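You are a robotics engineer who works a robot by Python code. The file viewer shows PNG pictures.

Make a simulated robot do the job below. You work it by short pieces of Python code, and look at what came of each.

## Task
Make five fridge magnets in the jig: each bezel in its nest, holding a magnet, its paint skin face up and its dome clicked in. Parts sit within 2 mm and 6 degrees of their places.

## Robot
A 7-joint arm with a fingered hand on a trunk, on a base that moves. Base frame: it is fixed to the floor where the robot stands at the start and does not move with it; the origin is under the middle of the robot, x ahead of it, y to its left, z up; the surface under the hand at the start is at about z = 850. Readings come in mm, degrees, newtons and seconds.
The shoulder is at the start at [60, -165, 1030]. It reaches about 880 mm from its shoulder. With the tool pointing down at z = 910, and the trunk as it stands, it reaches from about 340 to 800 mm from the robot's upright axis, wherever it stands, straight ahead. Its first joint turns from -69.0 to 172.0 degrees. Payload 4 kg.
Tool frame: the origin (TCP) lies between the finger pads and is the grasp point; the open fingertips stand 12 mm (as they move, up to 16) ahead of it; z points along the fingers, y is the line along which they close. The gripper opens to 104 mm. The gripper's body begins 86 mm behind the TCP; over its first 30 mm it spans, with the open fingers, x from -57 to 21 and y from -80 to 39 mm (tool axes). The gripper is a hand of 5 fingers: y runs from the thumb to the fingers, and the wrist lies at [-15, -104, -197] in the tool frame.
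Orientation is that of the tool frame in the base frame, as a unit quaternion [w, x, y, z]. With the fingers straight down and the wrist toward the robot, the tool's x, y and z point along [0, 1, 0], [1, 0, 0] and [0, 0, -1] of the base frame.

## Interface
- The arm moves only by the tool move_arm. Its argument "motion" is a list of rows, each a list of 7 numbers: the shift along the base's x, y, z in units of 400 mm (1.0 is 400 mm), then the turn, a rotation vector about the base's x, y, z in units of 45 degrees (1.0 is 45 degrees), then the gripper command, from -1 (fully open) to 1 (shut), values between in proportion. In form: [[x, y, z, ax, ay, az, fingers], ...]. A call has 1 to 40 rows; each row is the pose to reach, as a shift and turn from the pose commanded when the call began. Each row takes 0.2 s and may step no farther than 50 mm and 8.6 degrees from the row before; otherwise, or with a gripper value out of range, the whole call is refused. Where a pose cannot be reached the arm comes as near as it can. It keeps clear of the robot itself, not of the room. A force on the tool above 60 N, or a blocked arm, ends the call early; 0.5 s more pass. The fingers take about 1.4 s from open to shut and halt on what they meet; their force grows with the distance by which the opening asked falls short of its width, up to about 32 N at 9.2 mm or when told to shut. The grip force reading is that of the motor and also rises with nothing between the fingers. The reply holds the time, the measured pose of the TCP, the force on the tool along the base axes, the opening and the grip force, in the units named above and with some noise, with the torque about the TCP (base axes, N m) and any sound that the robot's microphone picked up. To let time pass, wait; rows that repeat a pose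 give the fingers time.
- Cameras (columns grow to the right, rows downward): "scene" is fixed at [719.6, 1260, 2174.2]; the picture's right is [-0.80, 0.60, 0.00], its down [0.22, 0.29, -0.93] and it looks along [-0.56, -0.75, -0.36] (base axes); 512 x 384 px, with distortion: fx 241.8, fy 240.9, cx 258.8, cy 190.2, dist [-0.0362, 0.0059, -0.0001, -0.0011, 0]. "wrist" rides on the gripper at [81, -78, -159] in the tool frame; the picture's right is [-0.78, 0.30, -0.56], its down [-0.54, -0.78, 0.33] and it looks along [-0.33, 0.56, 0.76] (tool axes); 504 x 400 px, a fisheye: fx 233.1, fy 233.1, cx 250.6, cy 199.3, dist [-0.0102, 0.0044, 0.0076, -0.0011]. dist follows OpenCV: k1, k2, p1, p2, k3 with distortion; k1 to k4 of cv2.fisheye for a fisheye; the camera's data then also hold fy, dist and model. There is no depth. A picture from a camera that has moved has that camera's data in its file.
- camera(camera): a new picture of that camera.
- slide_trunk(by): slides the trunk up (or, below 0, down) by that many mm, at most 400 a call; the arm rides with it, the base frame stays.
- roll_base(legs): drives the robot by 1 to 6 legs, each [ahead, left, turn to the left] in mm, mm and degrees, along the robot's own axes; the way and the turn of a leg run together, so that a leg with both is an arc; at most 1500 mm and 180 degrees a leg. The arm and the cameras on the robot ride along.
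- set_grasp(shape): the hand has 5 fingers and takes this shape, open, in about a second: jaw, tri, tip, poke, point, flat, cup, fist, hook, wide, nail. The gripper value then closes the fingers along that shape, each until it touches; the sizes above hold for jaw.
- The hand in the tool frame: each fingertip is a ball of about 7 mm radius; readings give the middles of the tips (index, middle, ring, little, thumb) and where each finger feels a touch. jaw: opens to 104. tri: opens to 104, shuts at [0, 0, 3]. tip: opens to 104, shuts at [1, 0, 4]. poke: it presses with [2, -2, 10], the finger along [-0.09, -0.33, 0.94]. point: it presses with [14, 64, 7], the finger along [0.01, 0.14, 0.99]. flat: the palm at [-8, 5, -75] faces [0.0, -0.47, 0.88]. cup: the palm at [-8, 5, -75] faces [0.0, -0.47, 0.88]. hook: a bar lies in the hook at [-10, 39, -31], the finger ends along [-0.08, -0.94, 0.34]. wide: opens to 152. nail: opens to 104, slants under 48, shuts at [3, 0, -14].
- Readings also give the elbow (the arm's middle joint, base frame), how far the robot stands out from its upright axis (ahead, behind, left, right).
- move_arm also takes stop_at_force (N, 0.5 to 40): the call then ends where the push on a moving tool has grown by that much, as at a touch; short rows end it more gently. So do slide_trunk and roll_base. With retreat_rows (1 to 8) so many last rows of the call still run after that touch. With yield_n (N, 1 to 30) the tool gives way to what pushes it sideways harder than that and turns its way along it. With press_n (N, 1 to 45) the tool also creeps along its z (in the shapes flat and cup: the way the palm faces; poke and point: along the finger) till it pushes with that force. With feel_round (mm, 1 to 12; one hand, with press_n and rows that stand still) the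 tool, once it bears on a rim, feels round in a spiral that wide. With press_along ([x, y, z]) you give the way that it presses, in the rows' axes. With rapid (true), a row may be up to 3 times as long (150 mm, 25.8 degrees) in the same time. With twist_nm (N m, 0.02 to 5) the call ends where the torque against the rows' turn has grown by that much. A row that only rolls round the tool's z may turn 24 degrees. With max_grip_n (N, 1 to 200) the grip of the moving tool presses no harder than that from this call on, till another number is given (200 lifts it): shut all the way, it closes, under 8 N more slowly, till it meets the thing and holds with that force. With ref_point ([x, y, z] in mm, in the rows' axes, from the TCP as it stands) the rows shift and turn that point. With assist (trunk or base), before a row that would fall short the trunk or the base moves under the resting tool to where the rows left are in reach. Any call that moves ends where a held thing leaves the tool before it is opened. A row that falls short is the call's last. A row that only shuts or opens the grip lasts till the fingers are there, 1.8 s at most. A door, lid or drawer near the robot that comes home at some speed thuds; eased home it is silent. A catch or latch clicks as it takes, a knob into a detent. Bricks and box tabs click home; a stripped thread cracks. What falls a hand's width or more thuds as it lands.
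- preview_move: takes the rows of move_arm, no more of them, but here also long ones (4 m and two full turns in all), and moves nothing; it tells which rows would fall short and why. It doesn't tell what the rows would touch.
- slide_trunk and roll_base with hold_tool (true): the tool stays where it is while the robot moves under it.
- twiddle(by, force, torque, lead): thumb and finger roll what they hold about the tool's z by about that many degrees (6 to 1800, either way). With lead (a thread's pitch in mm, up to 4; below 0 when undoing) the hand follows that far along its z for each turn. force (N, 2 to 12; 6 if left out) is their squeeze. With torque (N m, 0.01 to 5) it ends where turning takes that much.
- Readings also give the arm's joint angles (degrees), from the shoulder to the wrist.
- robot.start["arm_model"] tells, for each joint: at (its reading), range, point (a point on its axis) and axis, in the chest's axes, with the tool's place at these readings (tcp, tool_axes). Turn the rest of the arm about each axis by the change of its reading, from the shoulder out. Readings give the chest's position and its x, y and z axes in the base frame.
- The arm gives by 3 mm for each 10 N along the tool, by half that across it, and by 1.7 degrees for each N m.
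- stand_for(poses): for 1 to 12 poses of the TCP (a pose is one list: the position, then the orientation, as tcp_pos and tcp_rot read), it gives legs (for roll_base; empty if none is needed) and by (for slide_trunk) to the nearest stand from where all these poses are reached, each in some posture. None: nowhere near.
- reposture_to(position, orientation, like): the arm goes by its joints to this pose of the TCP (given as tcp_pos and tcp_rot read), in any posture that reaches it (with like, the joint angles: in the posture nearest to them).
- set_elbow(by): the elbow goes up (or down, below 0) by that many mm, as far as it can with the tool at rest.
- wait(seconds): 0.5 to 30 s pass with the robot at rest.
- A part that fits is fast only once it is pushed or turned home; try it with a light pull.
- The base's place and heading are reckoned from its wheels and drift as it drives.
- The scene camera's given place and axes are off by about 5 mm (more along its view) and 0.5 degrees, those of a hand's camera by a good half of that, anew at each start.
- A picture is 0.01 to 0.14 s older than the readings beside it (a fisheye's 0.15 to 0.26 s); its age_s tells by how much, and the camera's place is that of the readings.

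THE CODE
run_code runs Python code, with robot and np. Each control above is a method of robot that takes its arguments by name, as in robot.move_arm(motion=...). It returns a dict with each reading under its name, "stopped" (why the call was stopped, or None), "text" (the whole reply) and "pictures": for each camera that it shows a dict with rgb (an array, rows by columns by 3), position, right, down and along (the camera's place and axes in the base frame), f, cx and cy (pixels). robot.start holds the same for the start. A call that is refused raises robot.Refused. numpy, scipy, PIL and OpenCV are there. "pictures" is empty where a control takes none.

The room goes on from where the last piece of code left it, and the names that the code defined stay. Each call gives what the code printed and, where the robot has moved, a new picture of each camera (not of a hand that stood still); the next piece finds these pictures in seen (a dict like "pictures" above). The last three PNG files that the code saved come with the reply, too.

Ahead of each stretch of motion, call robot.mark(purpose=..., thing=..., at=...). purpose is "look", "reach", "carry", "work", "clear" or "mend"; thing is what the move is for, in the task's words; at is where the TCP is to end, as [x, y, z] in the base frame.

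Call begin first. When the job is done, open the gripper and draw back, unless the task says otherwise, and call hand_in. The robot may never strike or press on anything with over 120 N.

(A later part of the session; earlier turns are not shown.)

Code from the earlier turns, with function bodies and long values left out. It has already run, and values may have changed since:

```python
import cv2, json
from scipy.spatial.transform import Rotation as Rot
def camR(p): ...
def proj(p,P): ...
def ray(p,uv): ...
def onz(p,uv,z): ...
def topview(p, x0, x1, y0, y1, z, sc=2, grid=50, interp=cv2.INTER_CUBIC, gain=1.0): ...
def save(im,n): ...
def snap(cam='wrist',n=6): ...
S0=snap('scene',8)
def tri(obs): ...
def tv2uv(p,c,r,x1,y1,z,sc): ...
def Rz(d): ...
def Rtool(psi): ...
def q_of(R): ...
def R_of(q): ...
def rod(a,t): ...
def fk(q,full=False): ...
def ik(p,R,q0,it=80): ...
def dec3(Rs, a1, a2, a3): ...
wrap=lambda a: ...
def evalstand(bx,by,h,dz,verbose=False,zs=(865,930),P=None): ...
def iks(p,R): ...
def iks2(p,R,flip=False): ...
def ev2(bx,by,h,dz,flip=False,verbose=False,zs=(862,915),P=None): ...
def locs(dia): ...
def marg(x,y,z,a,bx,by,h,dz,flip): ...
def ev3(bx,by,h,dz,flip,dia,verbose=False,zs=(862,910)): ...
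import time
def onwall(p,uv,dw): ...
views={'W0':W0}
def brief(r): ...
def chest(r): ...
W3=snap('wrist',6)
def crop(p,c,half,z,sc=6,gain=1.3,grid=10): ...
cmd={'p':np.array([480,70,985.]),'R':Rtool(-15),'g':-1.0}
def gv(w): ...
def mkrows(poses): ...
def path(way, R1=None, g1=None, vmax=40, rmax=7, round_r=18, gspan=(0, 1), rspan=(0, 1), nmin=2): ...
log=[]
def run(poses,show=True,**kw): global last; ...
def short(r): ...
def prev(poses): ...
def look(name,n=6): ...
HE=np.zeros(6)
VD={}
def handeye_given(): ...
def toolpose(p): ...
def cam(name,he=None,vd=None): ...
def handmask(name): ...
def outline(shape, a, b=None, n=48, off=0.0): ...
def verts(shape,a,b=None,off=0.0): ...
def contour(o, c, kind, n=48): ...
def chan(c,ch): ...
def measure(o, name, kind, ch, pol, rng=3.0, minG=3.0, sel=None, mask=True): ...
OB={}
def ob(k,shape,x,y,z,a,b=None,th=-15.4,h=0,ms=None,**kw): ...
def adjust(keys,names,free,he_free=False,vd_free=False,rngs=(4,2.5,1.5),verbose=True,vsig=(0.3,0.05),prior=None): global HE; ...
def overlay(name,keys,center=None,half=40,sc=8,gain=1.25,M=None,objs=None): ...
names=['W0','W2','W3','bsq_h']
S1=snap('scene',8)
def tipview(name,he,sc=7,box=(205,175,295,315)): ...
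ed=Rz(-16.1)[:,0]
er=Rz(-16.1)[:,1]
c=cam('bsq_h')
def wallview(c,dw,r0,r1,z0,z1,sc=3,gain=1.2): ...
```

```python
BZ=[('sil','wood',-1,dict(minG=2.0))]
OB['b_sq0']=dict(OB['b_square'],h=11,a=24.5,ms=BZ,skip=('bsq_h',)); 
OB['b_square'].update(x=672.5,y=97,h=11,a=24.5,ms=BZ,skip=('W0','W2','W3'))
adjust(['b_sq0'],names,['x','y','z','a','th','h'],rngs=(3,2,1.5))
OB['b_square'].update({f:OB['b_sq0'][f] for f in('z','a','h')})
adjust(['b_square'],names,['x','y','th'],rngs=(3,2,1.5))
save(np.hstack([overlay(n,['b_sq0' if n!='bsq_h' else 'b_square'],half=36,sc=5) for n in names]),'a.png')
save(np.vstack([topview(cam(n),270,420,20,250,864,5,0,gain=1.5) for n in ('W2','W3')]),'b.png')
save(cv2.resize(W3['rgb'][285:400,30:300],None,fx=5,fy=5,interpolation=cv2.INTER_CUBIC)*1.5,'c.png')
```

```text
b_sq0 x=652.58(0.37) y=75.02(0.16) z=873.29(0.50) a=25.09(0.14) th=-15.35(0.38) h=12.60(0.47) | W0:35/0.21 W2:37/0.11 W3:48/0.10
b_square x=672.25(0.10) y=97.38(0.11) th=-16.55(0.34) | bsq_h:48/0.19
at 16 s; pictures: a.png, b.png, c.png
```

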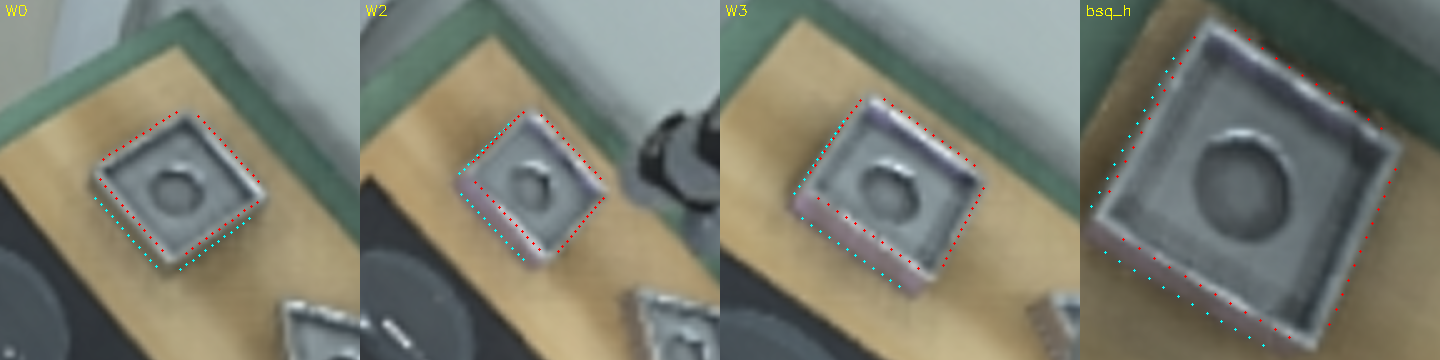

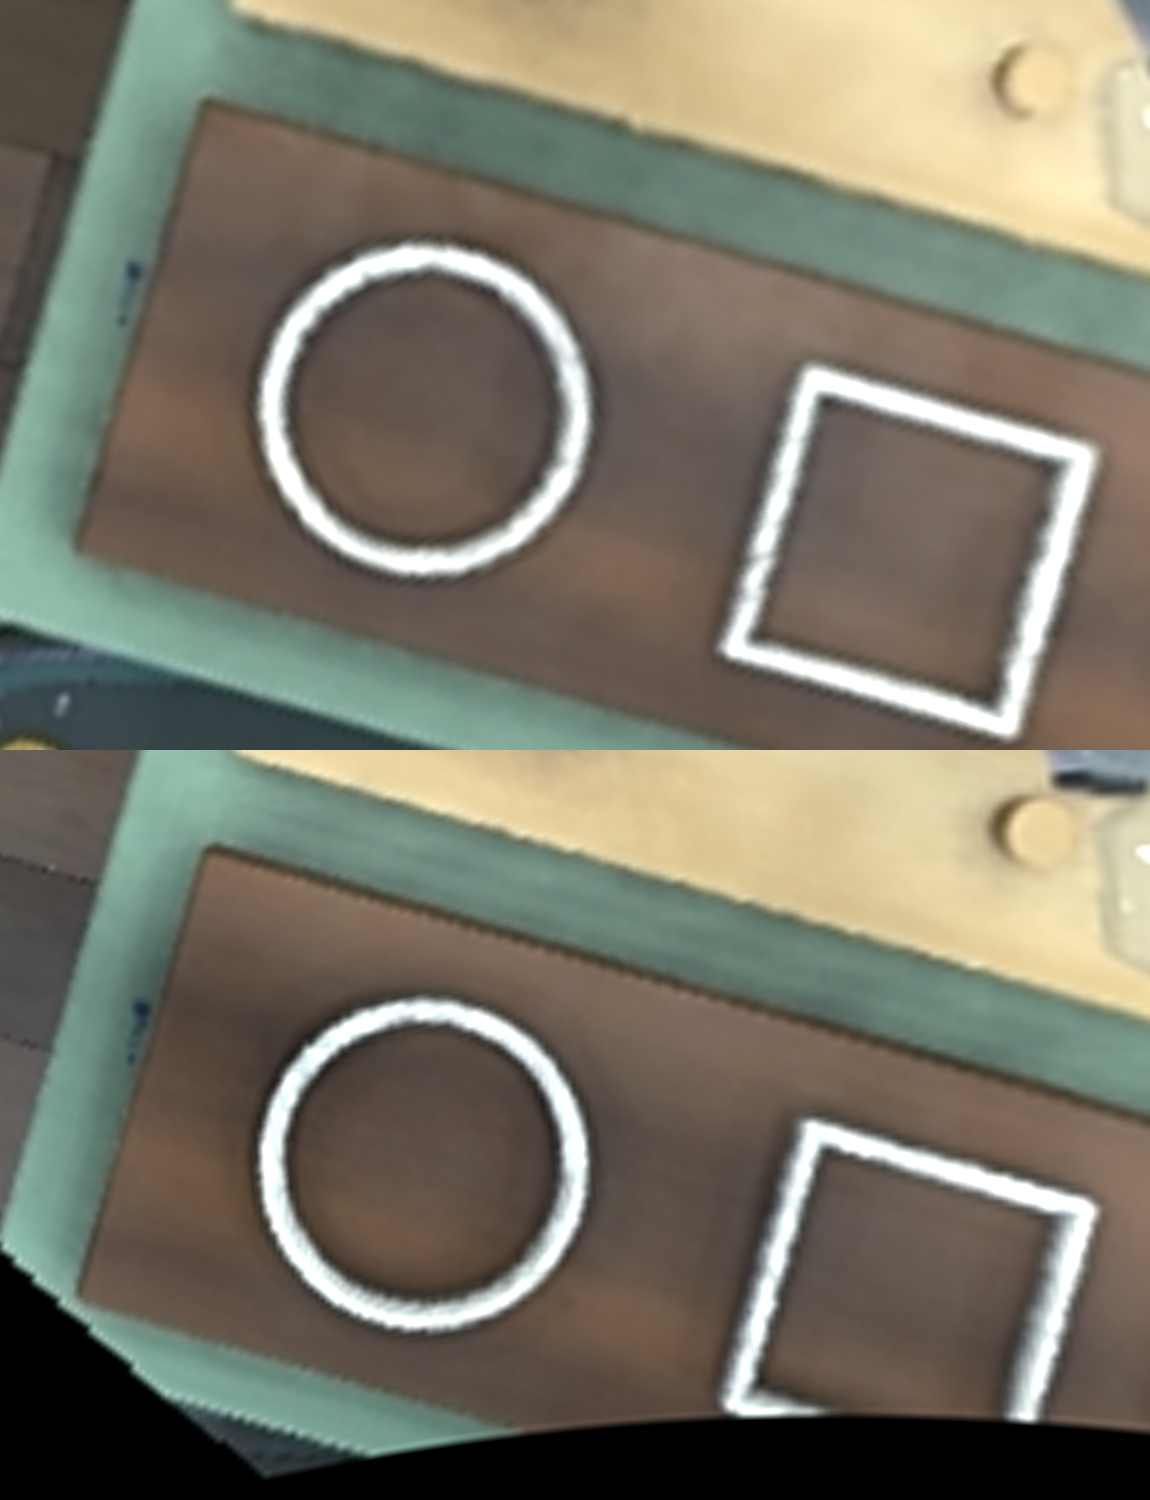

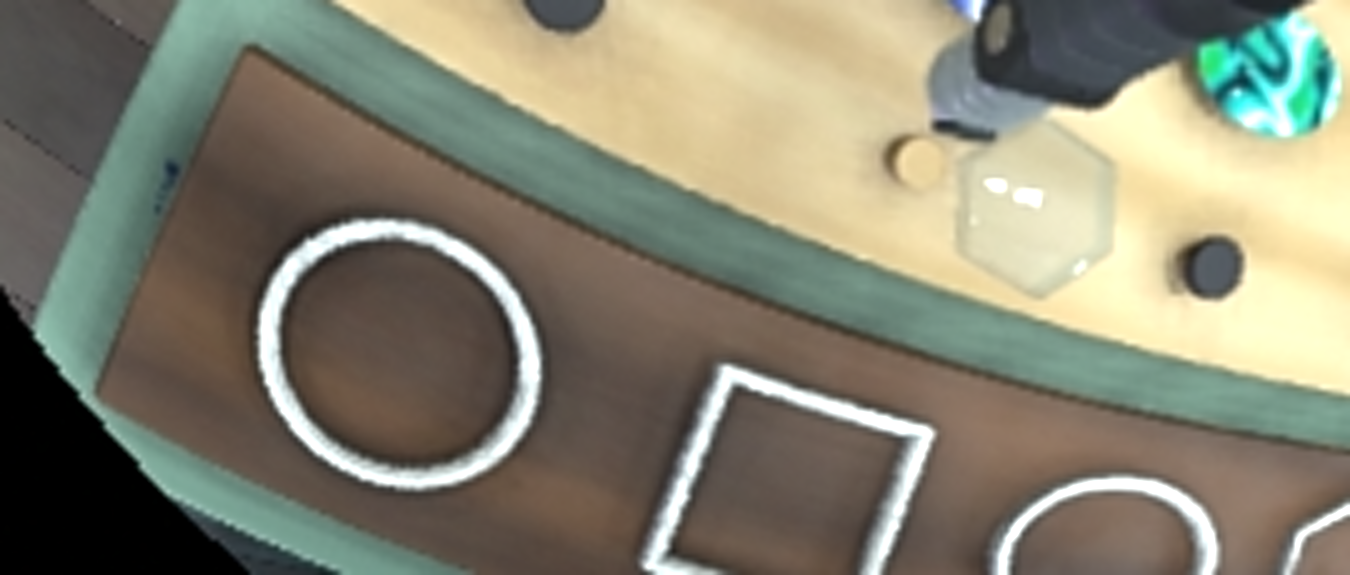

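```python
o=OB['b_square']; G=np.array([o['x'],o['y'],872.5])-12*ed
robot.mark(purpose='reach',thing='square bezel',at=G.tolist())
ps=path([G+[0,0,24],G],Rtool(-16.3),gv(85),vmax=12,gspan=(0,.4),round_r=8)
run(ps,stop_at_force=3)
p=look('bsq_g')
def zoom(p,box=(170,160,330,330),sc=6,gain=1.3):
    u0,v0,u1,v1=box; return np.clip(cv2.resize(p['rgb'][v0:v1,u0:u1],None,fx=sc,fy=sc,interpolation=cv2.INTER_CUBIC)*gain,0,255).astype(np.uint8)
save(overlay('bsq_g',['b_square'],half=70,sc=7),'a.png')
```

```text
time: 19.6 | tcp_pos: [660.1, 100.7, 872.3] | tcp_rot: [0.0, 0.801, 0.599, -0.002] | wrist_force: [0.2, -0.2, 0.6] | moment: [-0.01, -0.04, -0.01] | width: 84.5 | gripper_force: 0.0 | fingertips: [[8.9, 50.0, 3.9], [-9.3, 48.6, 4.2], [-25.2, -6.8, -54.4], [-36.3, -8.5, -62.2], [-0.3, -51.3, 2.8]] | joint angles: [57.9, 15.1, -84.6, 46.8, 29.9, -48.6, 72.5] | joints allow a turn about the tool's z of: [30.0, -30.0]
at 20 s; pictures: scene, wrist, a.png
```

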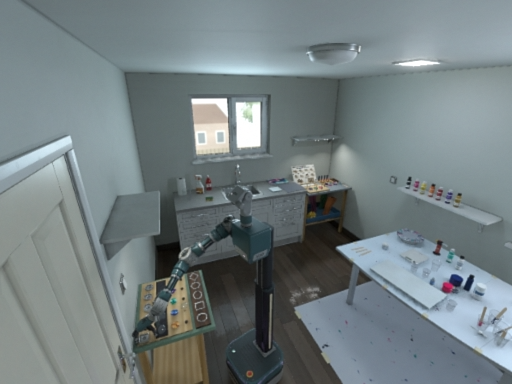

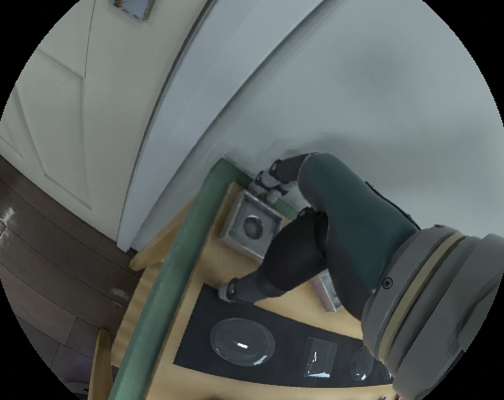

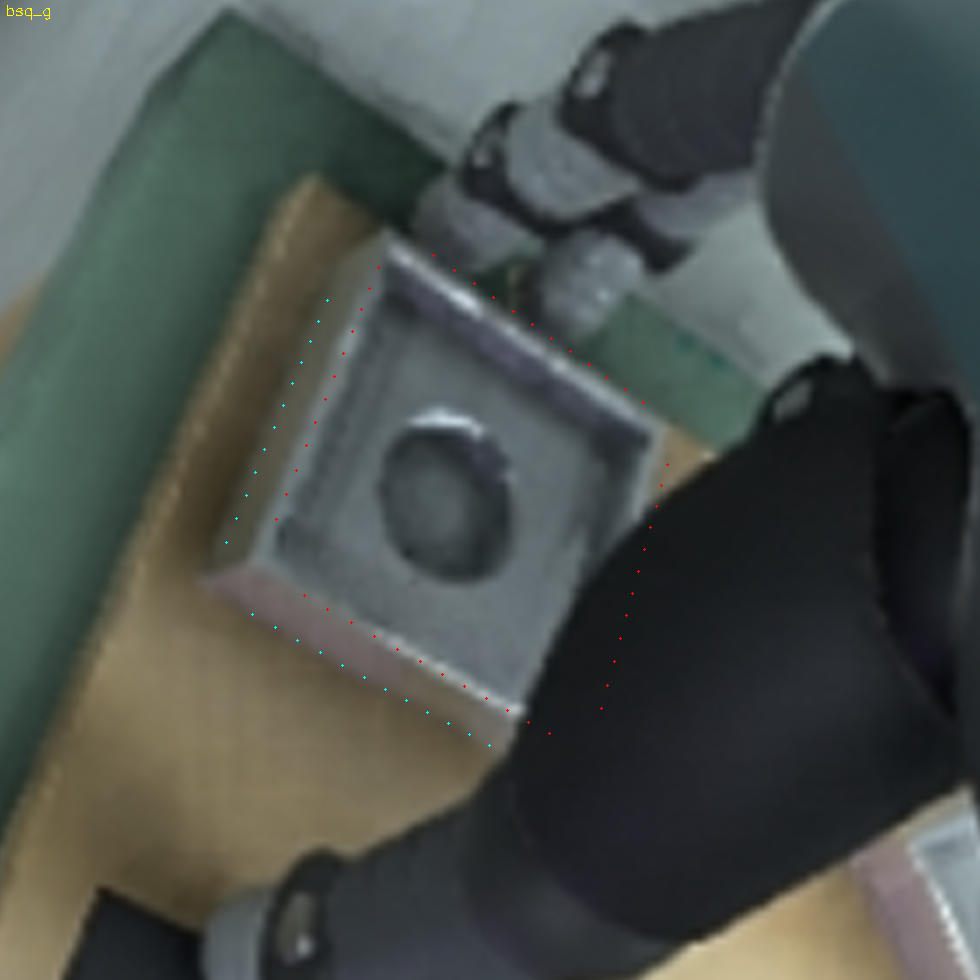

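```python
def grip(g,n=1,**kw): return run([(cmd['p'],cmd['R'],g)]*n,**kw)
grip(1.0,max_grip_n=10)
p=look('bsq_c')
save(overlay('bsq_c',['b_square'],half=70,sc=7),'a.png')
```

```text
time: 21.9 | tcp_pos: [660.1, 100.8, 872.1] | tcp_rot: [0.0, 0.801, 0.599, -0.002] | wrist_force: [0.2, -0.8, 0.1] | mean force: [0.03, 0.05, -0.12] | moment: [-0.02, 0.01, -0.01] | width: 45.0 | gripper_force: 9.7 | fingertips: [[7.6, 28.2, 3.4], [-8.1, 27.5, 3.9], [-24.4, -7.5, -59.9], [-35.5, -7.7, -65.5], [-0.3, -32.1, 2.7]] | touch: [[9.7, 24.0, 4.5], [-8.9, 22.8, 3.3], -, -, [0.6, -26.6, 3.4]] | joint angles: [57.9, 15.1, -84.6, 46.7, 29.9, -48.6, 72.5] | joints allow a turn about the tool's z of: [30.0, -30.0]
at 22 s; pictures: scene, wrist, a.png
```

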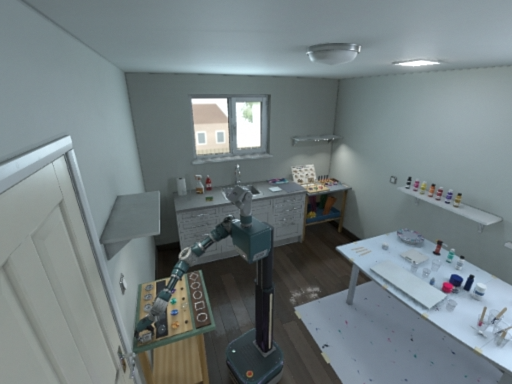

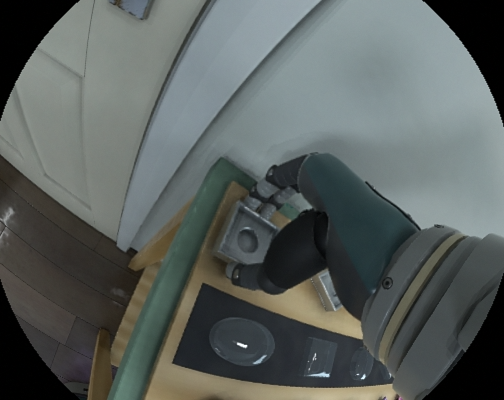

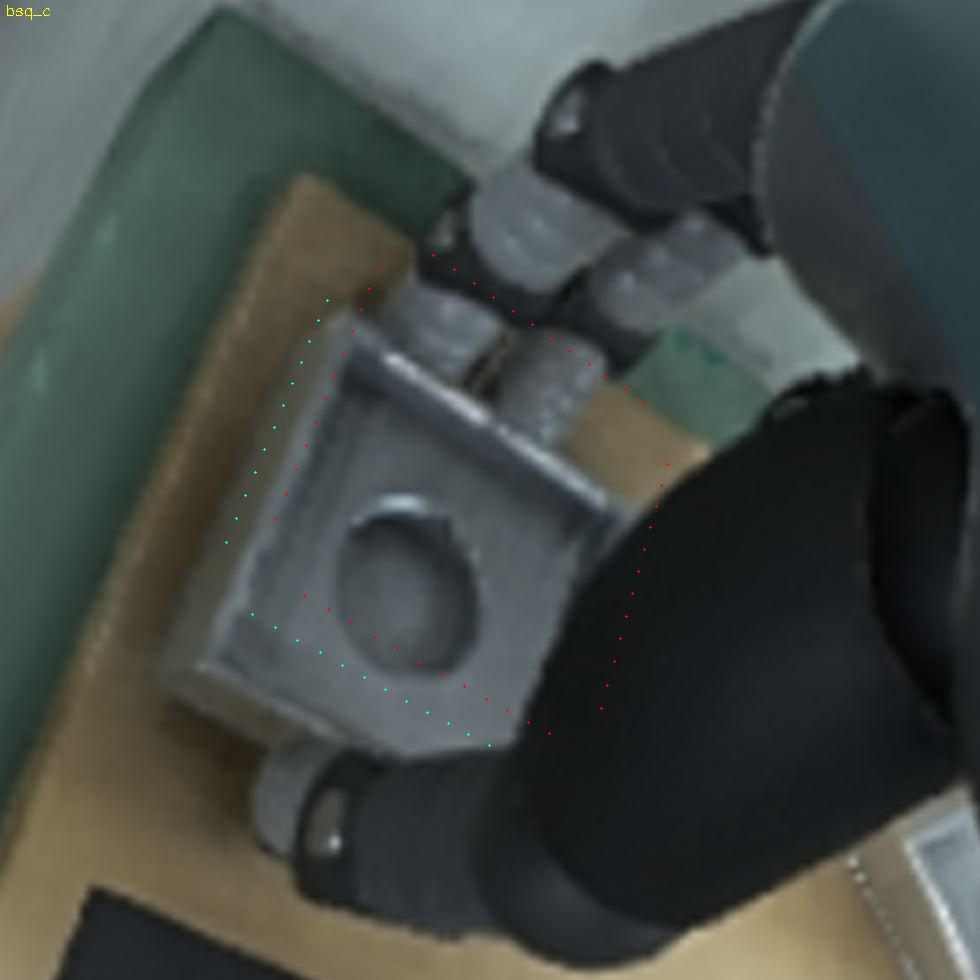

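```python
n_=OB['n_square']; T=np.array([n_['x'],n_['y'],879.0])+2*ed
robot.mark(purpose='carry',thing='square bezel',at=T.tolist())
p0=cmd['p']
ps=path([[p0[0]-3,p0[1],912],[T[0],T[1],912],[T[0],T[1],897]],Rtool(-16.1),vmax=38,round_r=14)
print(prev(ps))
run(ps)
p=look('bsq_n')
save(overlay('bsq_n',['n_square'],half=70,sc=7),'a.png')
```

```text
every row is in reach
time: 25.7 | tcp_pos: [311.3, 68.1, 897.3] | tcp_rot: [0.0, 0.798, 0.602, 0.0] | wrist_force: [0.5, 0.1, -0.1] | moment: [-0.02, -0.01, 0.01] | width: 44.5 | gripper_force: 10.0 | fingertips: [[7.6, 28.2, 3.4], [-8.1, 27.5, 3.9], [-24.9, -4.3, -66.3], [-36.9, -4.9, -71.2], [-0.3, -32.1, 2.7]] | touch: [[9.5, 23.0, 4.0], [-7.5, 22.8, 4.1], -, -, [-0.4, -26.8, 3.3]] | joint angles: [38.0, 50.9, -95.5, 124.3, -1.6, -83.1, 106.8] | joints allow a turn about the tool's z of: [70.0, -90.0]
at 26 s; pictures: scene, wrist, a.png
```

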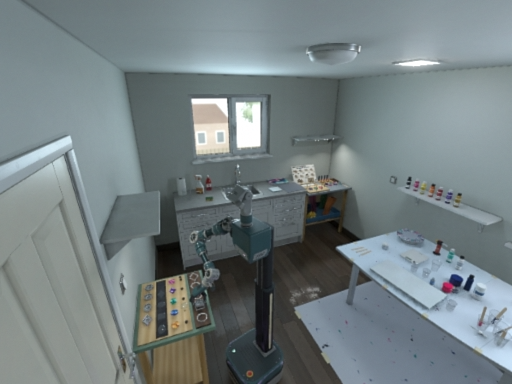

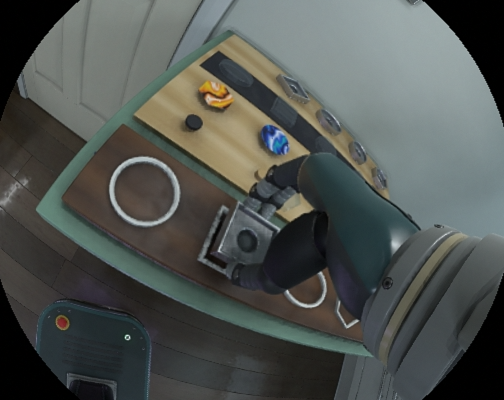

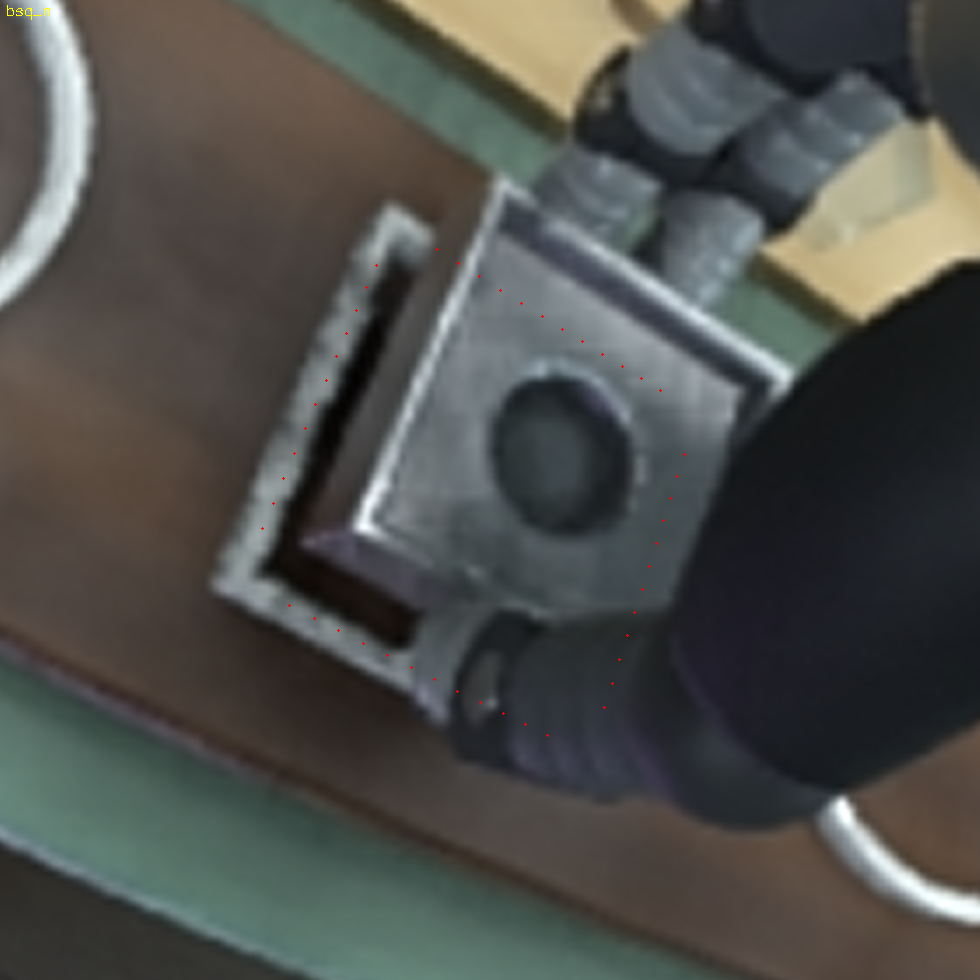

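```python
def contour(o,c,kind,n=48):
    z=0
    if kind=='pocket': P,N=outline('round',o['pr'],None,32); z=-o['pd']
    elif kind=='rim': P,N=outline(o['shape'],o['a'],o.get('b'),o.get('n',n),o.get('off',0.0)-o['rw'])
    else: P,N=outline(o['shape'],o['a'],o.get('b'),o.get('n',n),o.get('off',0.0))
    R=Rz(o['th'])
    if o.get('rx') or o.get('ry'): R=R@Rot.from_rotvec([o.get('rx',0),o.get('ry',0),0],degrees=True).as_matrix()
    P3=np.c_[P,np.full(len(P),z)]@R.T+[o['x'],o['y'],o['z']]; N3=np.c_[N,np.zeros(len(N))]@R.T
    face=((c['position']-P3)*N3).sum(1)>0
    if kind=='sil': P3=P3-np.outer(face*o['h'],R[:,2])
    return P3,N3,face
_measure=measure
def hull_px(o,c,grow=1.5):
    oo=dict(o,off=o.get('off',0)+grow)
    if o['shape'] in('round','oval'): P=outline(o['shape'],o['a'],o.get('b'),48,oo['off'])[0]
    else: P=verts(o['shape'],o['a'],o.get('b'),oo['off'])
    P3=np.c_[P,np.zeros(len(P))]@Rz(o['th']).T+[o['x'],o['y'],o['z']]
    return cv2.convexHull(proj(c,np.r_[P3,P3-[0,0,o['h']]]).astype(np.float32))
def occlude(name,o):
    m=np.ones((400,504),np.uint8); cv2.fillConvexPoly(m,hull_px(o,cam(name),2.5).round().astype(np.int32),0); views[name]['occ']=m
def measure(o,name,*a,**k):
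    m=_measure(o,name,*a,**k)
    if 'occ' in views[name] and not o.get('held') and len(m['idx']):
        u=m['tg'].round().astype(int); ok=views[name]['occ'][np.clip(u[:,1],0,399),np.clip(u[:,0],0,503)]>0
        for f in('idx','tg','nv','g'): m[f]=m[f][ok]
    return m
def overlay(name,keys,center=None,half=40,sc=8,gain=1.25,objs=None):
    c=cam(name); objs=objs or [OB[k] for k in keys]
    if center is None: center=np.mean([proj(c,[o['x'],o['y'],o['z']]) for o in objs],0)
    u0,v0=center[0]-half,center[1]-half; n=int(2*half*sc)
    U,V=np.meshgrid(u0+np.arange(n)/sc,v0+np.arange(n)/sc)
    im=np.clip(cv2.remap(c['rgb'].astype(np.float32),U.astype(np.float32),V.astype(np.float32),cv2.INTER_CUBIC)*gain,0,255).astype(np.uint8)
    for o in objs:
        kinds=[('sil',(0,255,255)),('top',(255,0,0))] if 'rw' not in o else [('sil',(0,255,255)),('rim',(255,0,0)),('pocket',(255,255,0))]
        for kind,col in kinds:
            for q in proj(c,contour(o,c,kind)[0]): cv2.circle(im,(int(round((q[0]-u0)*sc)),int(round((q[1]-v0)*sc))),1,col,-1)
    cv2.putText(im,name,(5,15),0,.5,(255,255,0),1)
    return im
BZ=[('rim','gray','ridge',dict(minG=4)),('pocket','gray',1,dict(minG=3))]
OB['b_square'].update(ms=BZ,rw=1.0,pr=10.8,pd=6.5,a=25,skip=('W0','W2','W3','bsq_c','bsq_n'))
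OB['b_sq0'].update(ms=BZ,rw=1.0,pr=10.8,pd=6.5,a=25,skip=('bsq_h','bsq_g','bsq_c','bsq_n'))
t,R=toolpose(views['bsq_n']); hb=dict(OB['b_square'],x=t[0]-2*ed[0],y=t[1]-2*ed[1],z=t[2]+0.5,held=True,skip=()); occlude('bsq_n',hb)
ob('jig','rect',282,-27,866,250,45,th=-16.1,ms=[('top',None,'rgb',dict(sel='far',minG=4))],n=160)
ob('board','rect',510,-95,858,252,147,th=-16.1,ms=[('top',None,'rgb',dict(sel='far',minG=4))],n=200)
print([ (k,onz(cam('W2'),uv,z).round(1)) for k,uv,z in (('jig',[[112,264],[73,304]],866),('board',[[121,252],[227,154]],858))])
names=['W0','W2','W3','bsq_h','bsq_g','bsq_n']
keys=['mat','n_round','n_square','n_oval','n_hex','m1','m3','s_hex','s_round','b_square','b_sq0']
fr={k:['x','y','z','a','b','th'] for k in keys}; fr['b_square']=fr['b_sq0']=['x','y','z','th','rw','pr','pd']
OB['m3']['skip']=('bsq_n',);OB['mat']['skip']=('bsq_n',)
t0=time.time(); M=adjust(keys,names,fr,True,True,rngs=(3,2,1.5),verbose=2); print(time.time()-t0)
save(np.hstack([overlay(n,['b_square'],half=45,sc=7) for n in ('bsq_h','bsq_g')]),'a.png')
save(overlay('bsq_n',['n_square','n_round','m1','s_hex','s_round','n_oval'],center=(225,200),half=135,sc=4.5),'b.png')
```

```text
[('jig', array([[396.8, 210.1, 866. ],
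       [310.1, 237.5, 866. ]])), ('board', array([[421.9, 206.3, 858. ],
       [714.5, 121.1, 858. ]]))]
mat x=515.44(1.39) y=-93.43(1.52) z=858.54(2.44) a=250.06(0.42) b=34.97(0.07) th=-16.13(0.08) | W0:144/0.09 W2:133/0.10 W3:73/0.10 bsq_h:94/0.09 bsq_g:71/0.10
n_round x=338.21(1.39) y=165.69(1.46) z=867.61(2.43) a=30.46(0.05) | W0:21/0.09 W2:48/0.10 W3:48/0.10 bsq_n:48/0.10
n_square x=310.35(1.38) y=69.72(1.45) z=867.27(2.44) a=27.91(0.06) th=-15.97(0.22) | W0:43/0.01 W2:48/0.09 W3:33/0.09 bsq_n:16/0.51
n_oval x=282.67(1.37) y=-26.41(1.46) z=867.37(2.45) a=36.49(0.12) b=26.34(0.10) th=-16.37(0.46) | W0:48/0.09 W2:48/0.10 W3:24/0.10 bsq_n:17/0.09
n_hex x=254.88(1.43) y=-122.75(1.51) z=867.01(2.50) a=28.78(0.29) th=-15.89(0.66) | W0:23/0.08 W2:22/0.09 W3:19/0.02
m1 x=431.66(1.39) y=138.96(1.45) z=869.69(2.43) a=9.93(0.04) | W0:48/0.09 W2:48/0.10 W3:48/0.10 bsq_n:48/0.11
m3 x=376.04(1.37) y=-53.21(1.45) z=869.35(2.46) a=9.99(0.06) | W0:48/0.10 W2:48/0.09 W3:45/0.09
s_hex x=494.18(1.40) y=121.03(1.45) z=868.57(2.43) a=22.14(0.06) th=-16.51(0.42) | W0:43/0.16 W2:42/0.21 W3:44/0.18 bsq_h:22/0.13 bsq_n:44/0.23
s_round x=466.41(1.38) y=25.13(1.44) z=868.15(2.44) a=23.74(0.08) | W0:45/0.21 W2:26/0.19 W3:28/0.17 bsq_n:40/0.22
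b_square x=672.03(1.43) y=98.62(1.52) z=873.02(2.52) th=-16.56(0.27) rw=1.36(0.10) pr=10.69(0.07) pd=6.91(0.20) | bsq_h:48/0.08 bsq_h:32/0.18 bsq_g:21/0.11 bsq_g:31/0.26
b_sq0 x=651.52(1.45) y=75.54(1.47) z=873.52(2.48) th=-15.24(0.48) rw=1.23(0.09) pr=10.69(0.09) pd=7.55(0.22) | W0:45/0.17 W0:32/0.19 W2:34/0.20 W2:28/0.19 W3:40/0.18 W3:32/0.12
HE [-6.29  1.36 -4.89  0.33  0.02 -0.32] [1.8  1.56 2.05 0.07 0.07 0.07]
W0 [-0.15  0.28  0.91 -0.01  0.04 -0.18]
W2 [-0.37 -0.29  0.04 -0.01  0.03  0.04]
W3 [ 0.55  0.23 -0.16  0.05 -0.05 -0.02]
bsq_h [-0.07  0.28 -0.25  0.03  0.   -0.03]
bsq_g [-0.02 -0.25  0.31 -0.03  0.   -0.  ]
bsq_n [-0.1   0.02 -0.02 -0.03  0.01 -0.  ]
23.668389797210693
at 26 s; pictures: a.png, b.png
```

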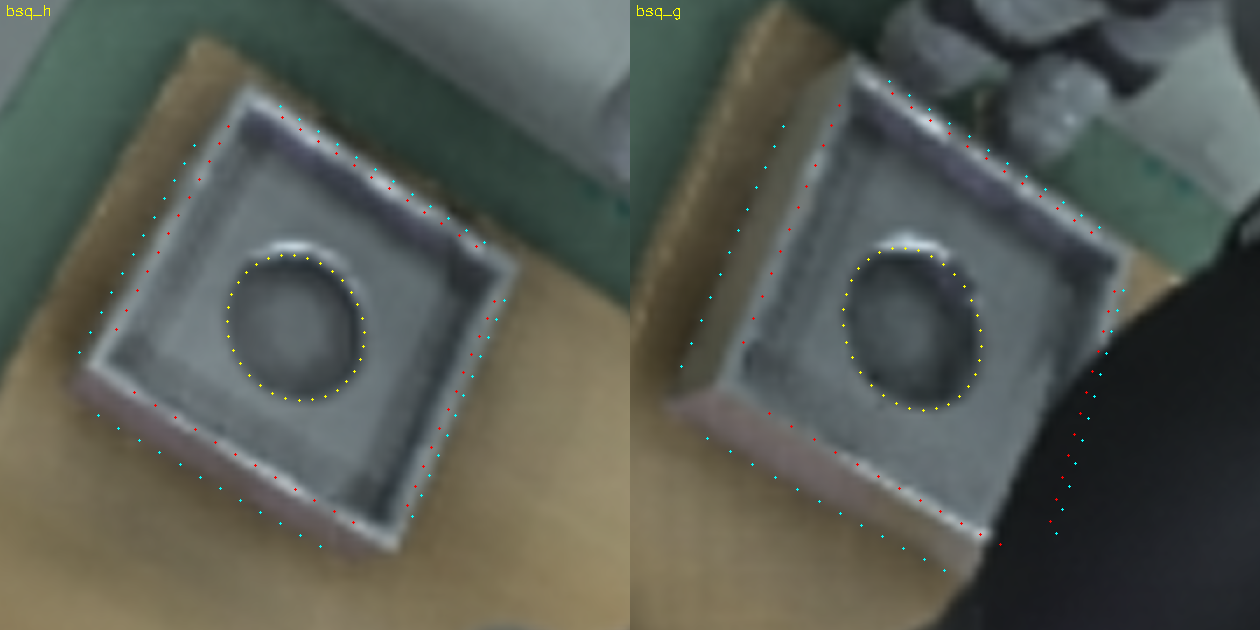

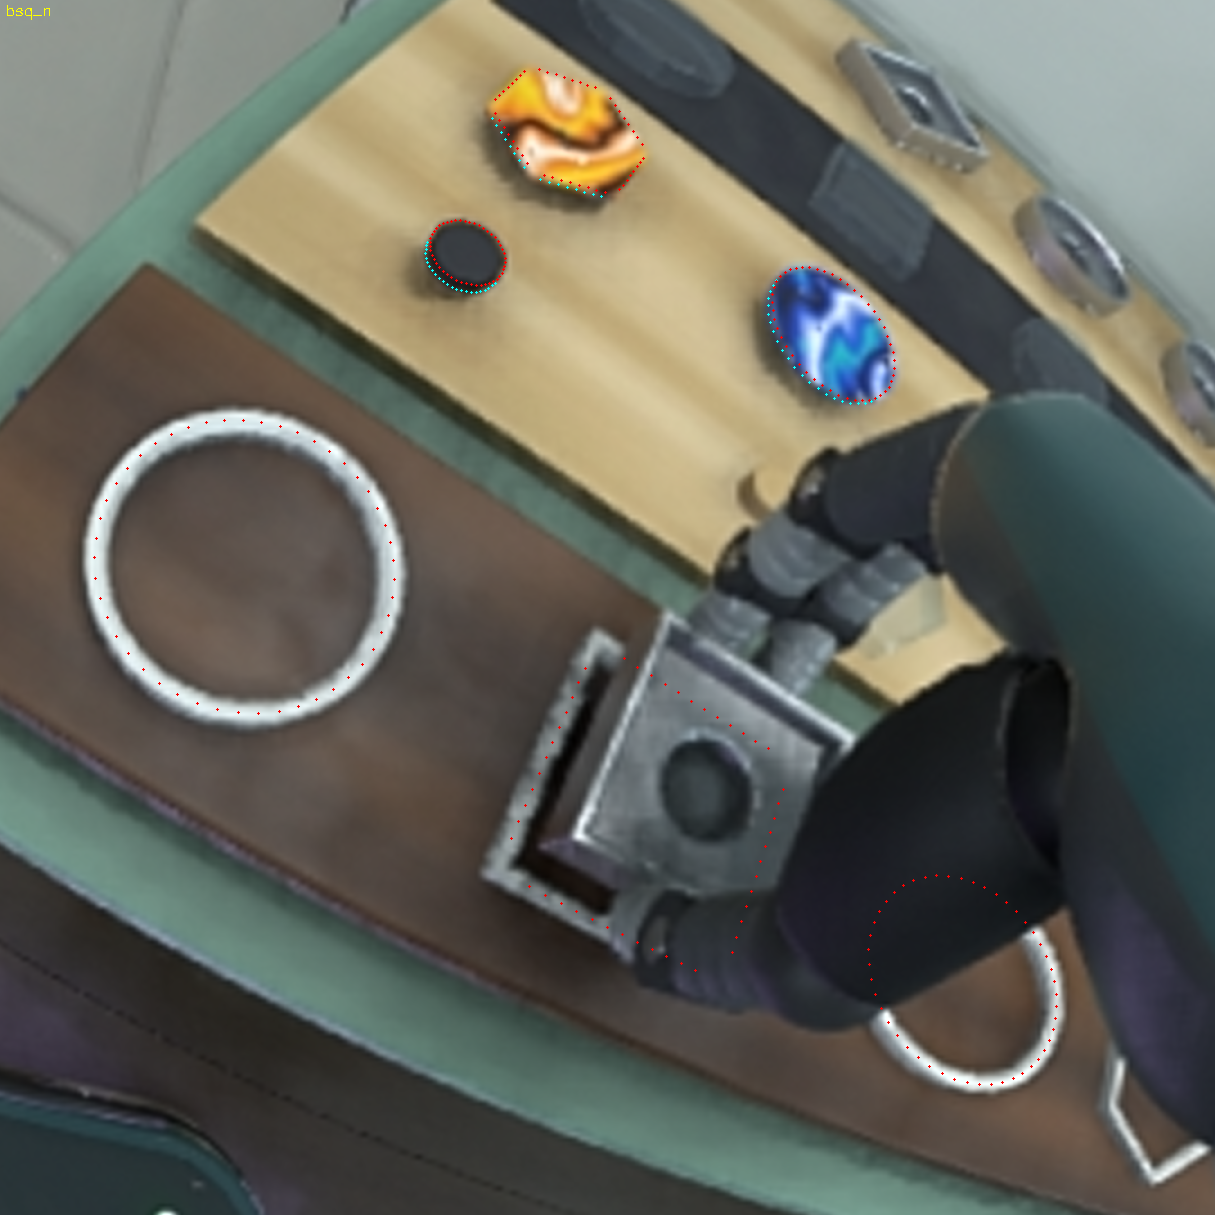

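```python
def fit1(o,name,free=('x','y','th'),rngs=(4,2.5,1.5),verbose=True):
    OB['_t']=dict(o,skip=()); adjust(['_t'],name if isinstance(name,list) else [name],list(free),rngs=rngs,verbose=verbose); return OB.pop('_t')
def tpose(name):
    # tool pose of a view, with that view's correction
    p=views[name]; t,R=toolpose(p); vd=VD.get(name,np.zeros(6)); dR=Rot.from_rotvec(vd[3:],degrees=True).as_matrix()
    return p['position']+vd[:3]+dR@(t-p['position']),dR@R
def intool(o,name):
    t,R=tpose(name); return R.T@(np.array([o['x'],o['y'],o['z']])-t), o['th']-np.degrees(np.arctan2(R[1,1],R[0,1]))
def fromtool(o,rel,name):
    t,R=tpose(name); P=t+R@rel[0]; return dict(o,x=P[0],y=P[1],z=P[2],th=rel[1]+np.degrees(np.arctan2(R[1,1],R[0,1])),held=True)
o=dict(OB['b_square']); o['x']-=14*ed[0]; o['y']-=14*ed[1]
o=fit1(o,'bsq_c'); rel=intool(o,'bsq_c'); print(rel, tpose('bsq_c')[0])
o2=fit1(fromtool(o,rel,'bsq_n'),'bsq_n'); print(intool(o2,'bsq_n'),tpose('bsq_n')[0])
o3=fit1(o2,'bsq_n',('x','y','z','th')); print(intool(o3,'bsq_n'))
save(np.hstack([overlay('bsq_c',[],objs=[o],half=45,sc=7),overlay('bsq_n',[],objs=[o2],half=45,sc=7)]),'a.png')
for n in views:
    if 'cmd' in views[n]:
        t,R=toolpose(views[n]); print(n,(t-views[n]['cmd']['p']).round(2),(np.array(views[n]['r']['tcp_pos'])-views[n]['cmd']['p']).round(2),Rot.from_matrix(R@views[n]['cmd']['R'].T).as_rotvec(degrees=True).round(2))
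```

```text
_t x=658.80(0.10) y=104.04(0.09) th=-17.90(0.53) | bsq_c:14/0.25 bsq_c:28/0.22
(array([ 2.51650869, -2.24477689, -2.24963081]), np.float64(-1.4603891681045802)) [660.23114113 100.98396618 870.7691044 ]
_t x=309.44(0.13) y=73.54(0.08) th=-16.69(0.55) | bsq_n:12/0.07 bsq_n:28/0.29
(array([ 2.82343126, -2.35245456, -2.24925195]), np.float64(-0.7725401218686869)) [310.92175807  70.18293082 897.49182074]
_t x=310.46(0.31) y=72.00(0.49) z=896.83(0.90) th=-16.92(0.53) | bsq_n:12/0.09 bsq_n:29/0.24
(array([ 1.6225305 , -0.94125906,  0.66542711]), np.float64(-1.0004558067507183))
bsq_h [-1.23  0.32  0.15] [-0.7  1.1  0.4] [0.09 0.38 0.01]
bsq_g [-0.45  0.18 -1.52] [-0.62 -0.01 -0.2 ] [-0.08  0.12 -0.14]
bsq_c [-0.49  0.27 -1.73] [-0.62  0.09 -0.4 ] [-0.08  0.14 -0.14]
bsq_n [-1.21  1.32  0.46] [-0.95 -0.83  0.3 ] [0.1  0.03 0.18]
at 26 s; pictures: a.png
```

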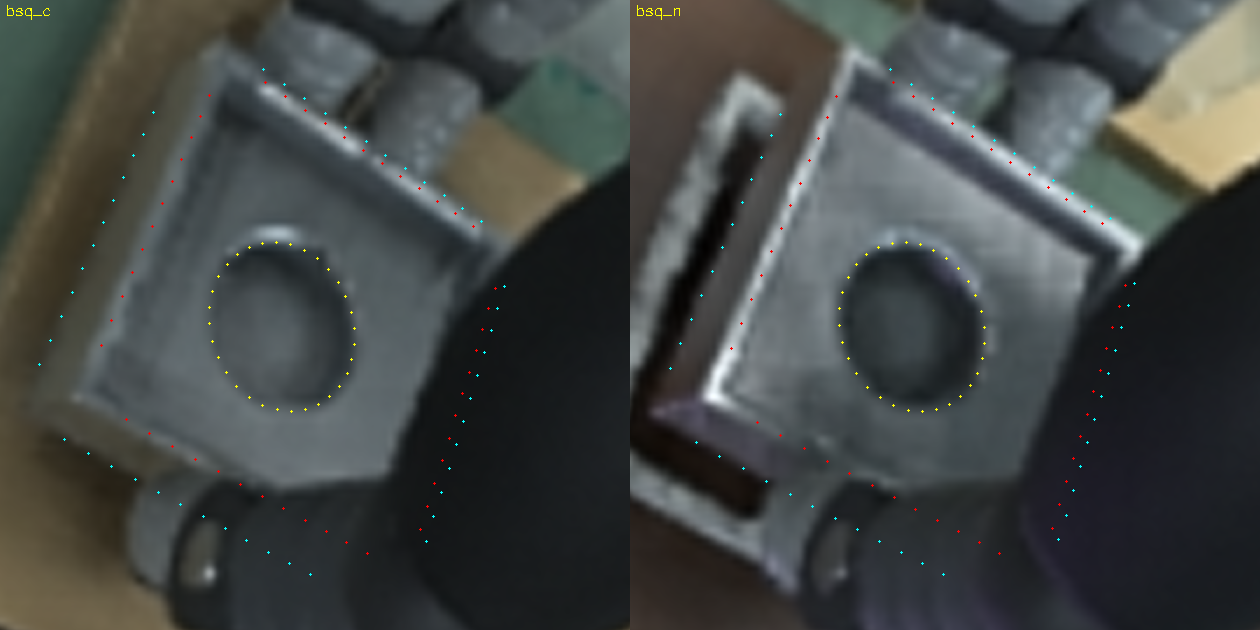

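```python
def steps(p0,p1,R,g,st=1.2):
    n=int(max(1,np.ceil(np.linalg.norm(p1-p0)/st))); return [(p0+(p1-p0)*k/n,R,g) for k in range(1,n+1)]
def aligned(held,tgt,name,dth=None):
    # commanded xy and turn that put the held part over the target
    t,R=tpose(name); dth=(tgt['th']-held['th']) if dth is None else dth
    h=np.array([held['x'],held['y'],0.]); t2=np.array([t[0],t[1],0.])
    new=np.array([tgt['x'],tgt['y'],0.])-Rz(dth)@(h-t2)
    c=views[name]['cmd']; return c['p']+(new-t2),Rz(dth)@c['R']
P,R1=aligned(dict(o2,th=-17.0),dict(OB['n_square'],th=-16.1),'bsq_n'); print(P-cmd['p'])
zc=cmd['p'][2]-19.2
ps=path([P-[0,0,7],[P[0],P[1],zc+5]],R1,vmax=6,rspan=(0,.6),round_r=3)
ps+=steps(ps[-1][0],np.array([P[0],P[1],zc-2.5]),R1,cmd['g'])
r=run(ps,stop_at_force=2)
p=look('bsq_p'); print(toolpose(p)[0], zc)
o4=fit1(fromtool(o2,intool(o2,'bsq_n'),'bsq_p'),'bsq_p')
save(overlay('bsq_p',[],objs=[o4,OB['n_square']],half=55,sc=8),'a.png')
```

```text
[ 0.96626587 -3.79505143  0.        ]
time: 27.8 | tcp_pos: [313.6, 65.4, 881.6] | tcp_rot: [-0.001, 0.795, 0.606, 0.0] | wrist_force: [-0.6, 0.4, -0.4] | moment: [0.02, 0.05, 0.01] | width: 43.9 | gripper_force: 9.9 | fingertips: [[9.3, 27.9, 3.7], [-8.7, 28.3, 3.7], [-24.9, -4.3, -66.3], [-36.9, -4.9, -71.2], [-0.3, -32.1, 2.7]] | touch: [[9.3, 23.6, 4.1], [-9.1, 22.9, 3.1], -, -, [-0.4, -27.5, 2.8]] | joint angles: [36.9, 50.9, -95.7, 121.6, -2.9, -80.1, 107.0] | joints allow a turn about the tool's z of: [80.0, -90.0] | stopped in row 8: the force on the tool changed by as much as was asked; the commanded pose now lies on the row's line, as far along as the tool got
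[313.70795158  65.10059072 880.43400563] 877.8
_t x=312.10(0.13) y=68.21(0.09) th=-15.33(0.63) | bsq_p:11/0.10 bsq_p:29/0.36
at 28 s; pictures: scene, wrist, a.png
```

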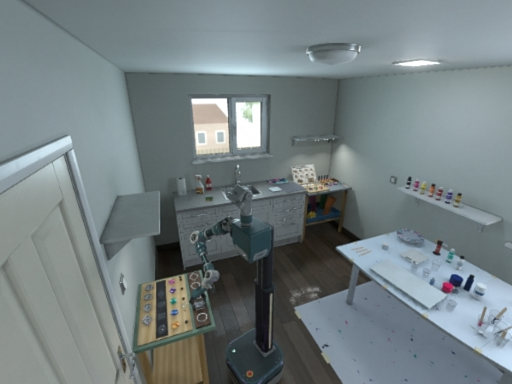

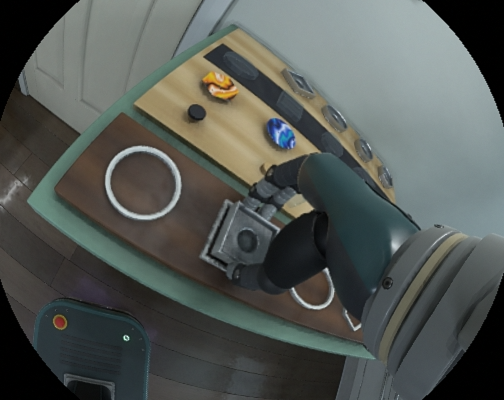

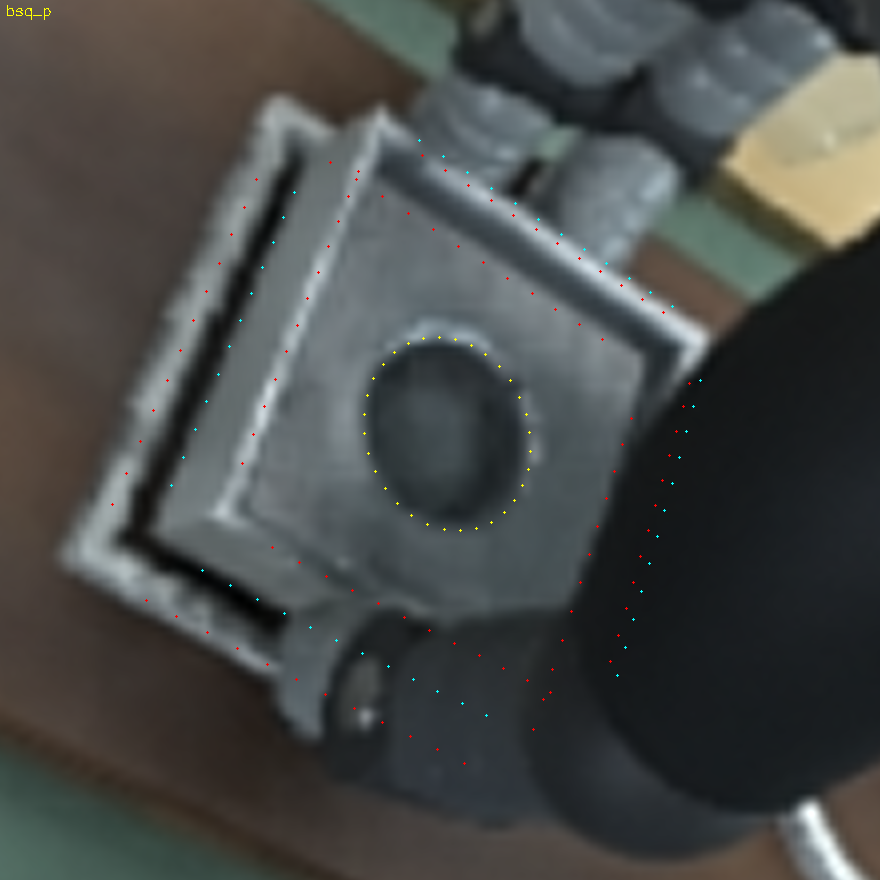

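```python
STATIC=['n_round','n_square','n_oval','n_hex','m1','m3','s_hex','s_round']
def locate(name,keys=None,verbose=True):
    keys=keys or STATIC
    M=adjust(keys,[name],{k:[] for k in keys},vd_free=True,rngs=(2.5,1.5),verbose=False,vsig=(0.4,0.06))
    if verbose: print(name,'VD',VD[name].round(2),[(k,len(m['idx'])) for k,m in M])
occlude('bsq_p',o4); locate('bsq_p'); o4=fit1(o4,'bsq_p')
cmd['p'][:2]=P[:2]; views['bsq_p']['cmd']['p'][:2]=P[:2]
P,R1=aligned(o4,OB['n_square'],'bsq_p',dth=0); print(P-cmd['p'])
z0=cmd['p'][2]
ps=[(np.array([P[0],P[1],z0+.4]),R1,1.0)]*2
ps+=steps(ps[-1][0],np.array([P[0],P[1],z0-6]),R1,1.0,1.0)
r=run(ps,stop_at_force=2); cmd['p'][:2]=P[:2]
p=look('bsq_p2'); print(toolpose(p)[0])
o5=fromtool(o4,intool(o4,'bsq_p'),'bsq_p2'); occlude('bsq_p2',o5); locate('bsq_p2'); o5=fit1(fromtool(o4,intool(o4,'bsq_p'),'bsq_p2'),'bsq_p2'); print(o5['z'])
save(overlay('bsq_p2',[],objs=[o5,OB['n_square']],half=55,sc=8),'a.png')
```

```text
bsq_p VD [-1.63  0.75  0.72 -0.    0.01  0.01] [('n_round', 48), ('n_square', 13), ('n_oval', 15), ('m1', 48), ('s_hex', 43), ('s_round', 40)]
_t x=310.77(0.13) y=68.58(0.09) th=-15.28(0.63) | bsq_p:11/0.09 bsq_p:29/0.25
[-0.41617383  1.13907837  0.        ]
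time: 29.5 | tcp_pos: [314.0, 65.4, 880.2] | tcp_rot: [-0.001, 0.795, 0.606, 0.0] | wrist_force: [1.2, -0.5, -0.3] | moment: [-0.01, 0.0, -0.02] | width: 43.9 | gripper_force: 10.4 | fingertips: [[9.3, 27.9, 3.7], [-8.7, 28.3, 3.7], [-24.9, -4.3, -66.3], [-36.9, -4.9, -71.2], [-0.3, -32.1, 2.7]] | touch: [[9.3, 23.9, 4.1], [-9.7, 24.4, 5.0], -, -, [0.2, -27.2, 2.7]] | joint angles: [36.8, 50.7, -95.6, 121.5, -3.0, -80.2, 107.0] | joints allow a turn about the tool's z of: [80.0, -90.0] | stopped in row 6: the force on the tool changed by as much as was asked; the commanded pose now lies on the row's line, as far along as the tool got
[313.11365732  65.98142952 881.15842201]
bsq_p2 VD [-1.09  0.49 -0.26  0.    0.04  0.01] [('n_round', 48), ('n_square', 14), ('n_oval', 14), ('m1', 48), ('s_hex', 42), ('s_round', 39)]
_t x=310.56(0.12) y=69.25(0.09) th=-15.34(0.60) | bsq_p2:10/0.08 bsq_p2:30/0.30
882.3967927425641
at 29 s; pictures: scene, wrist, a.png
```

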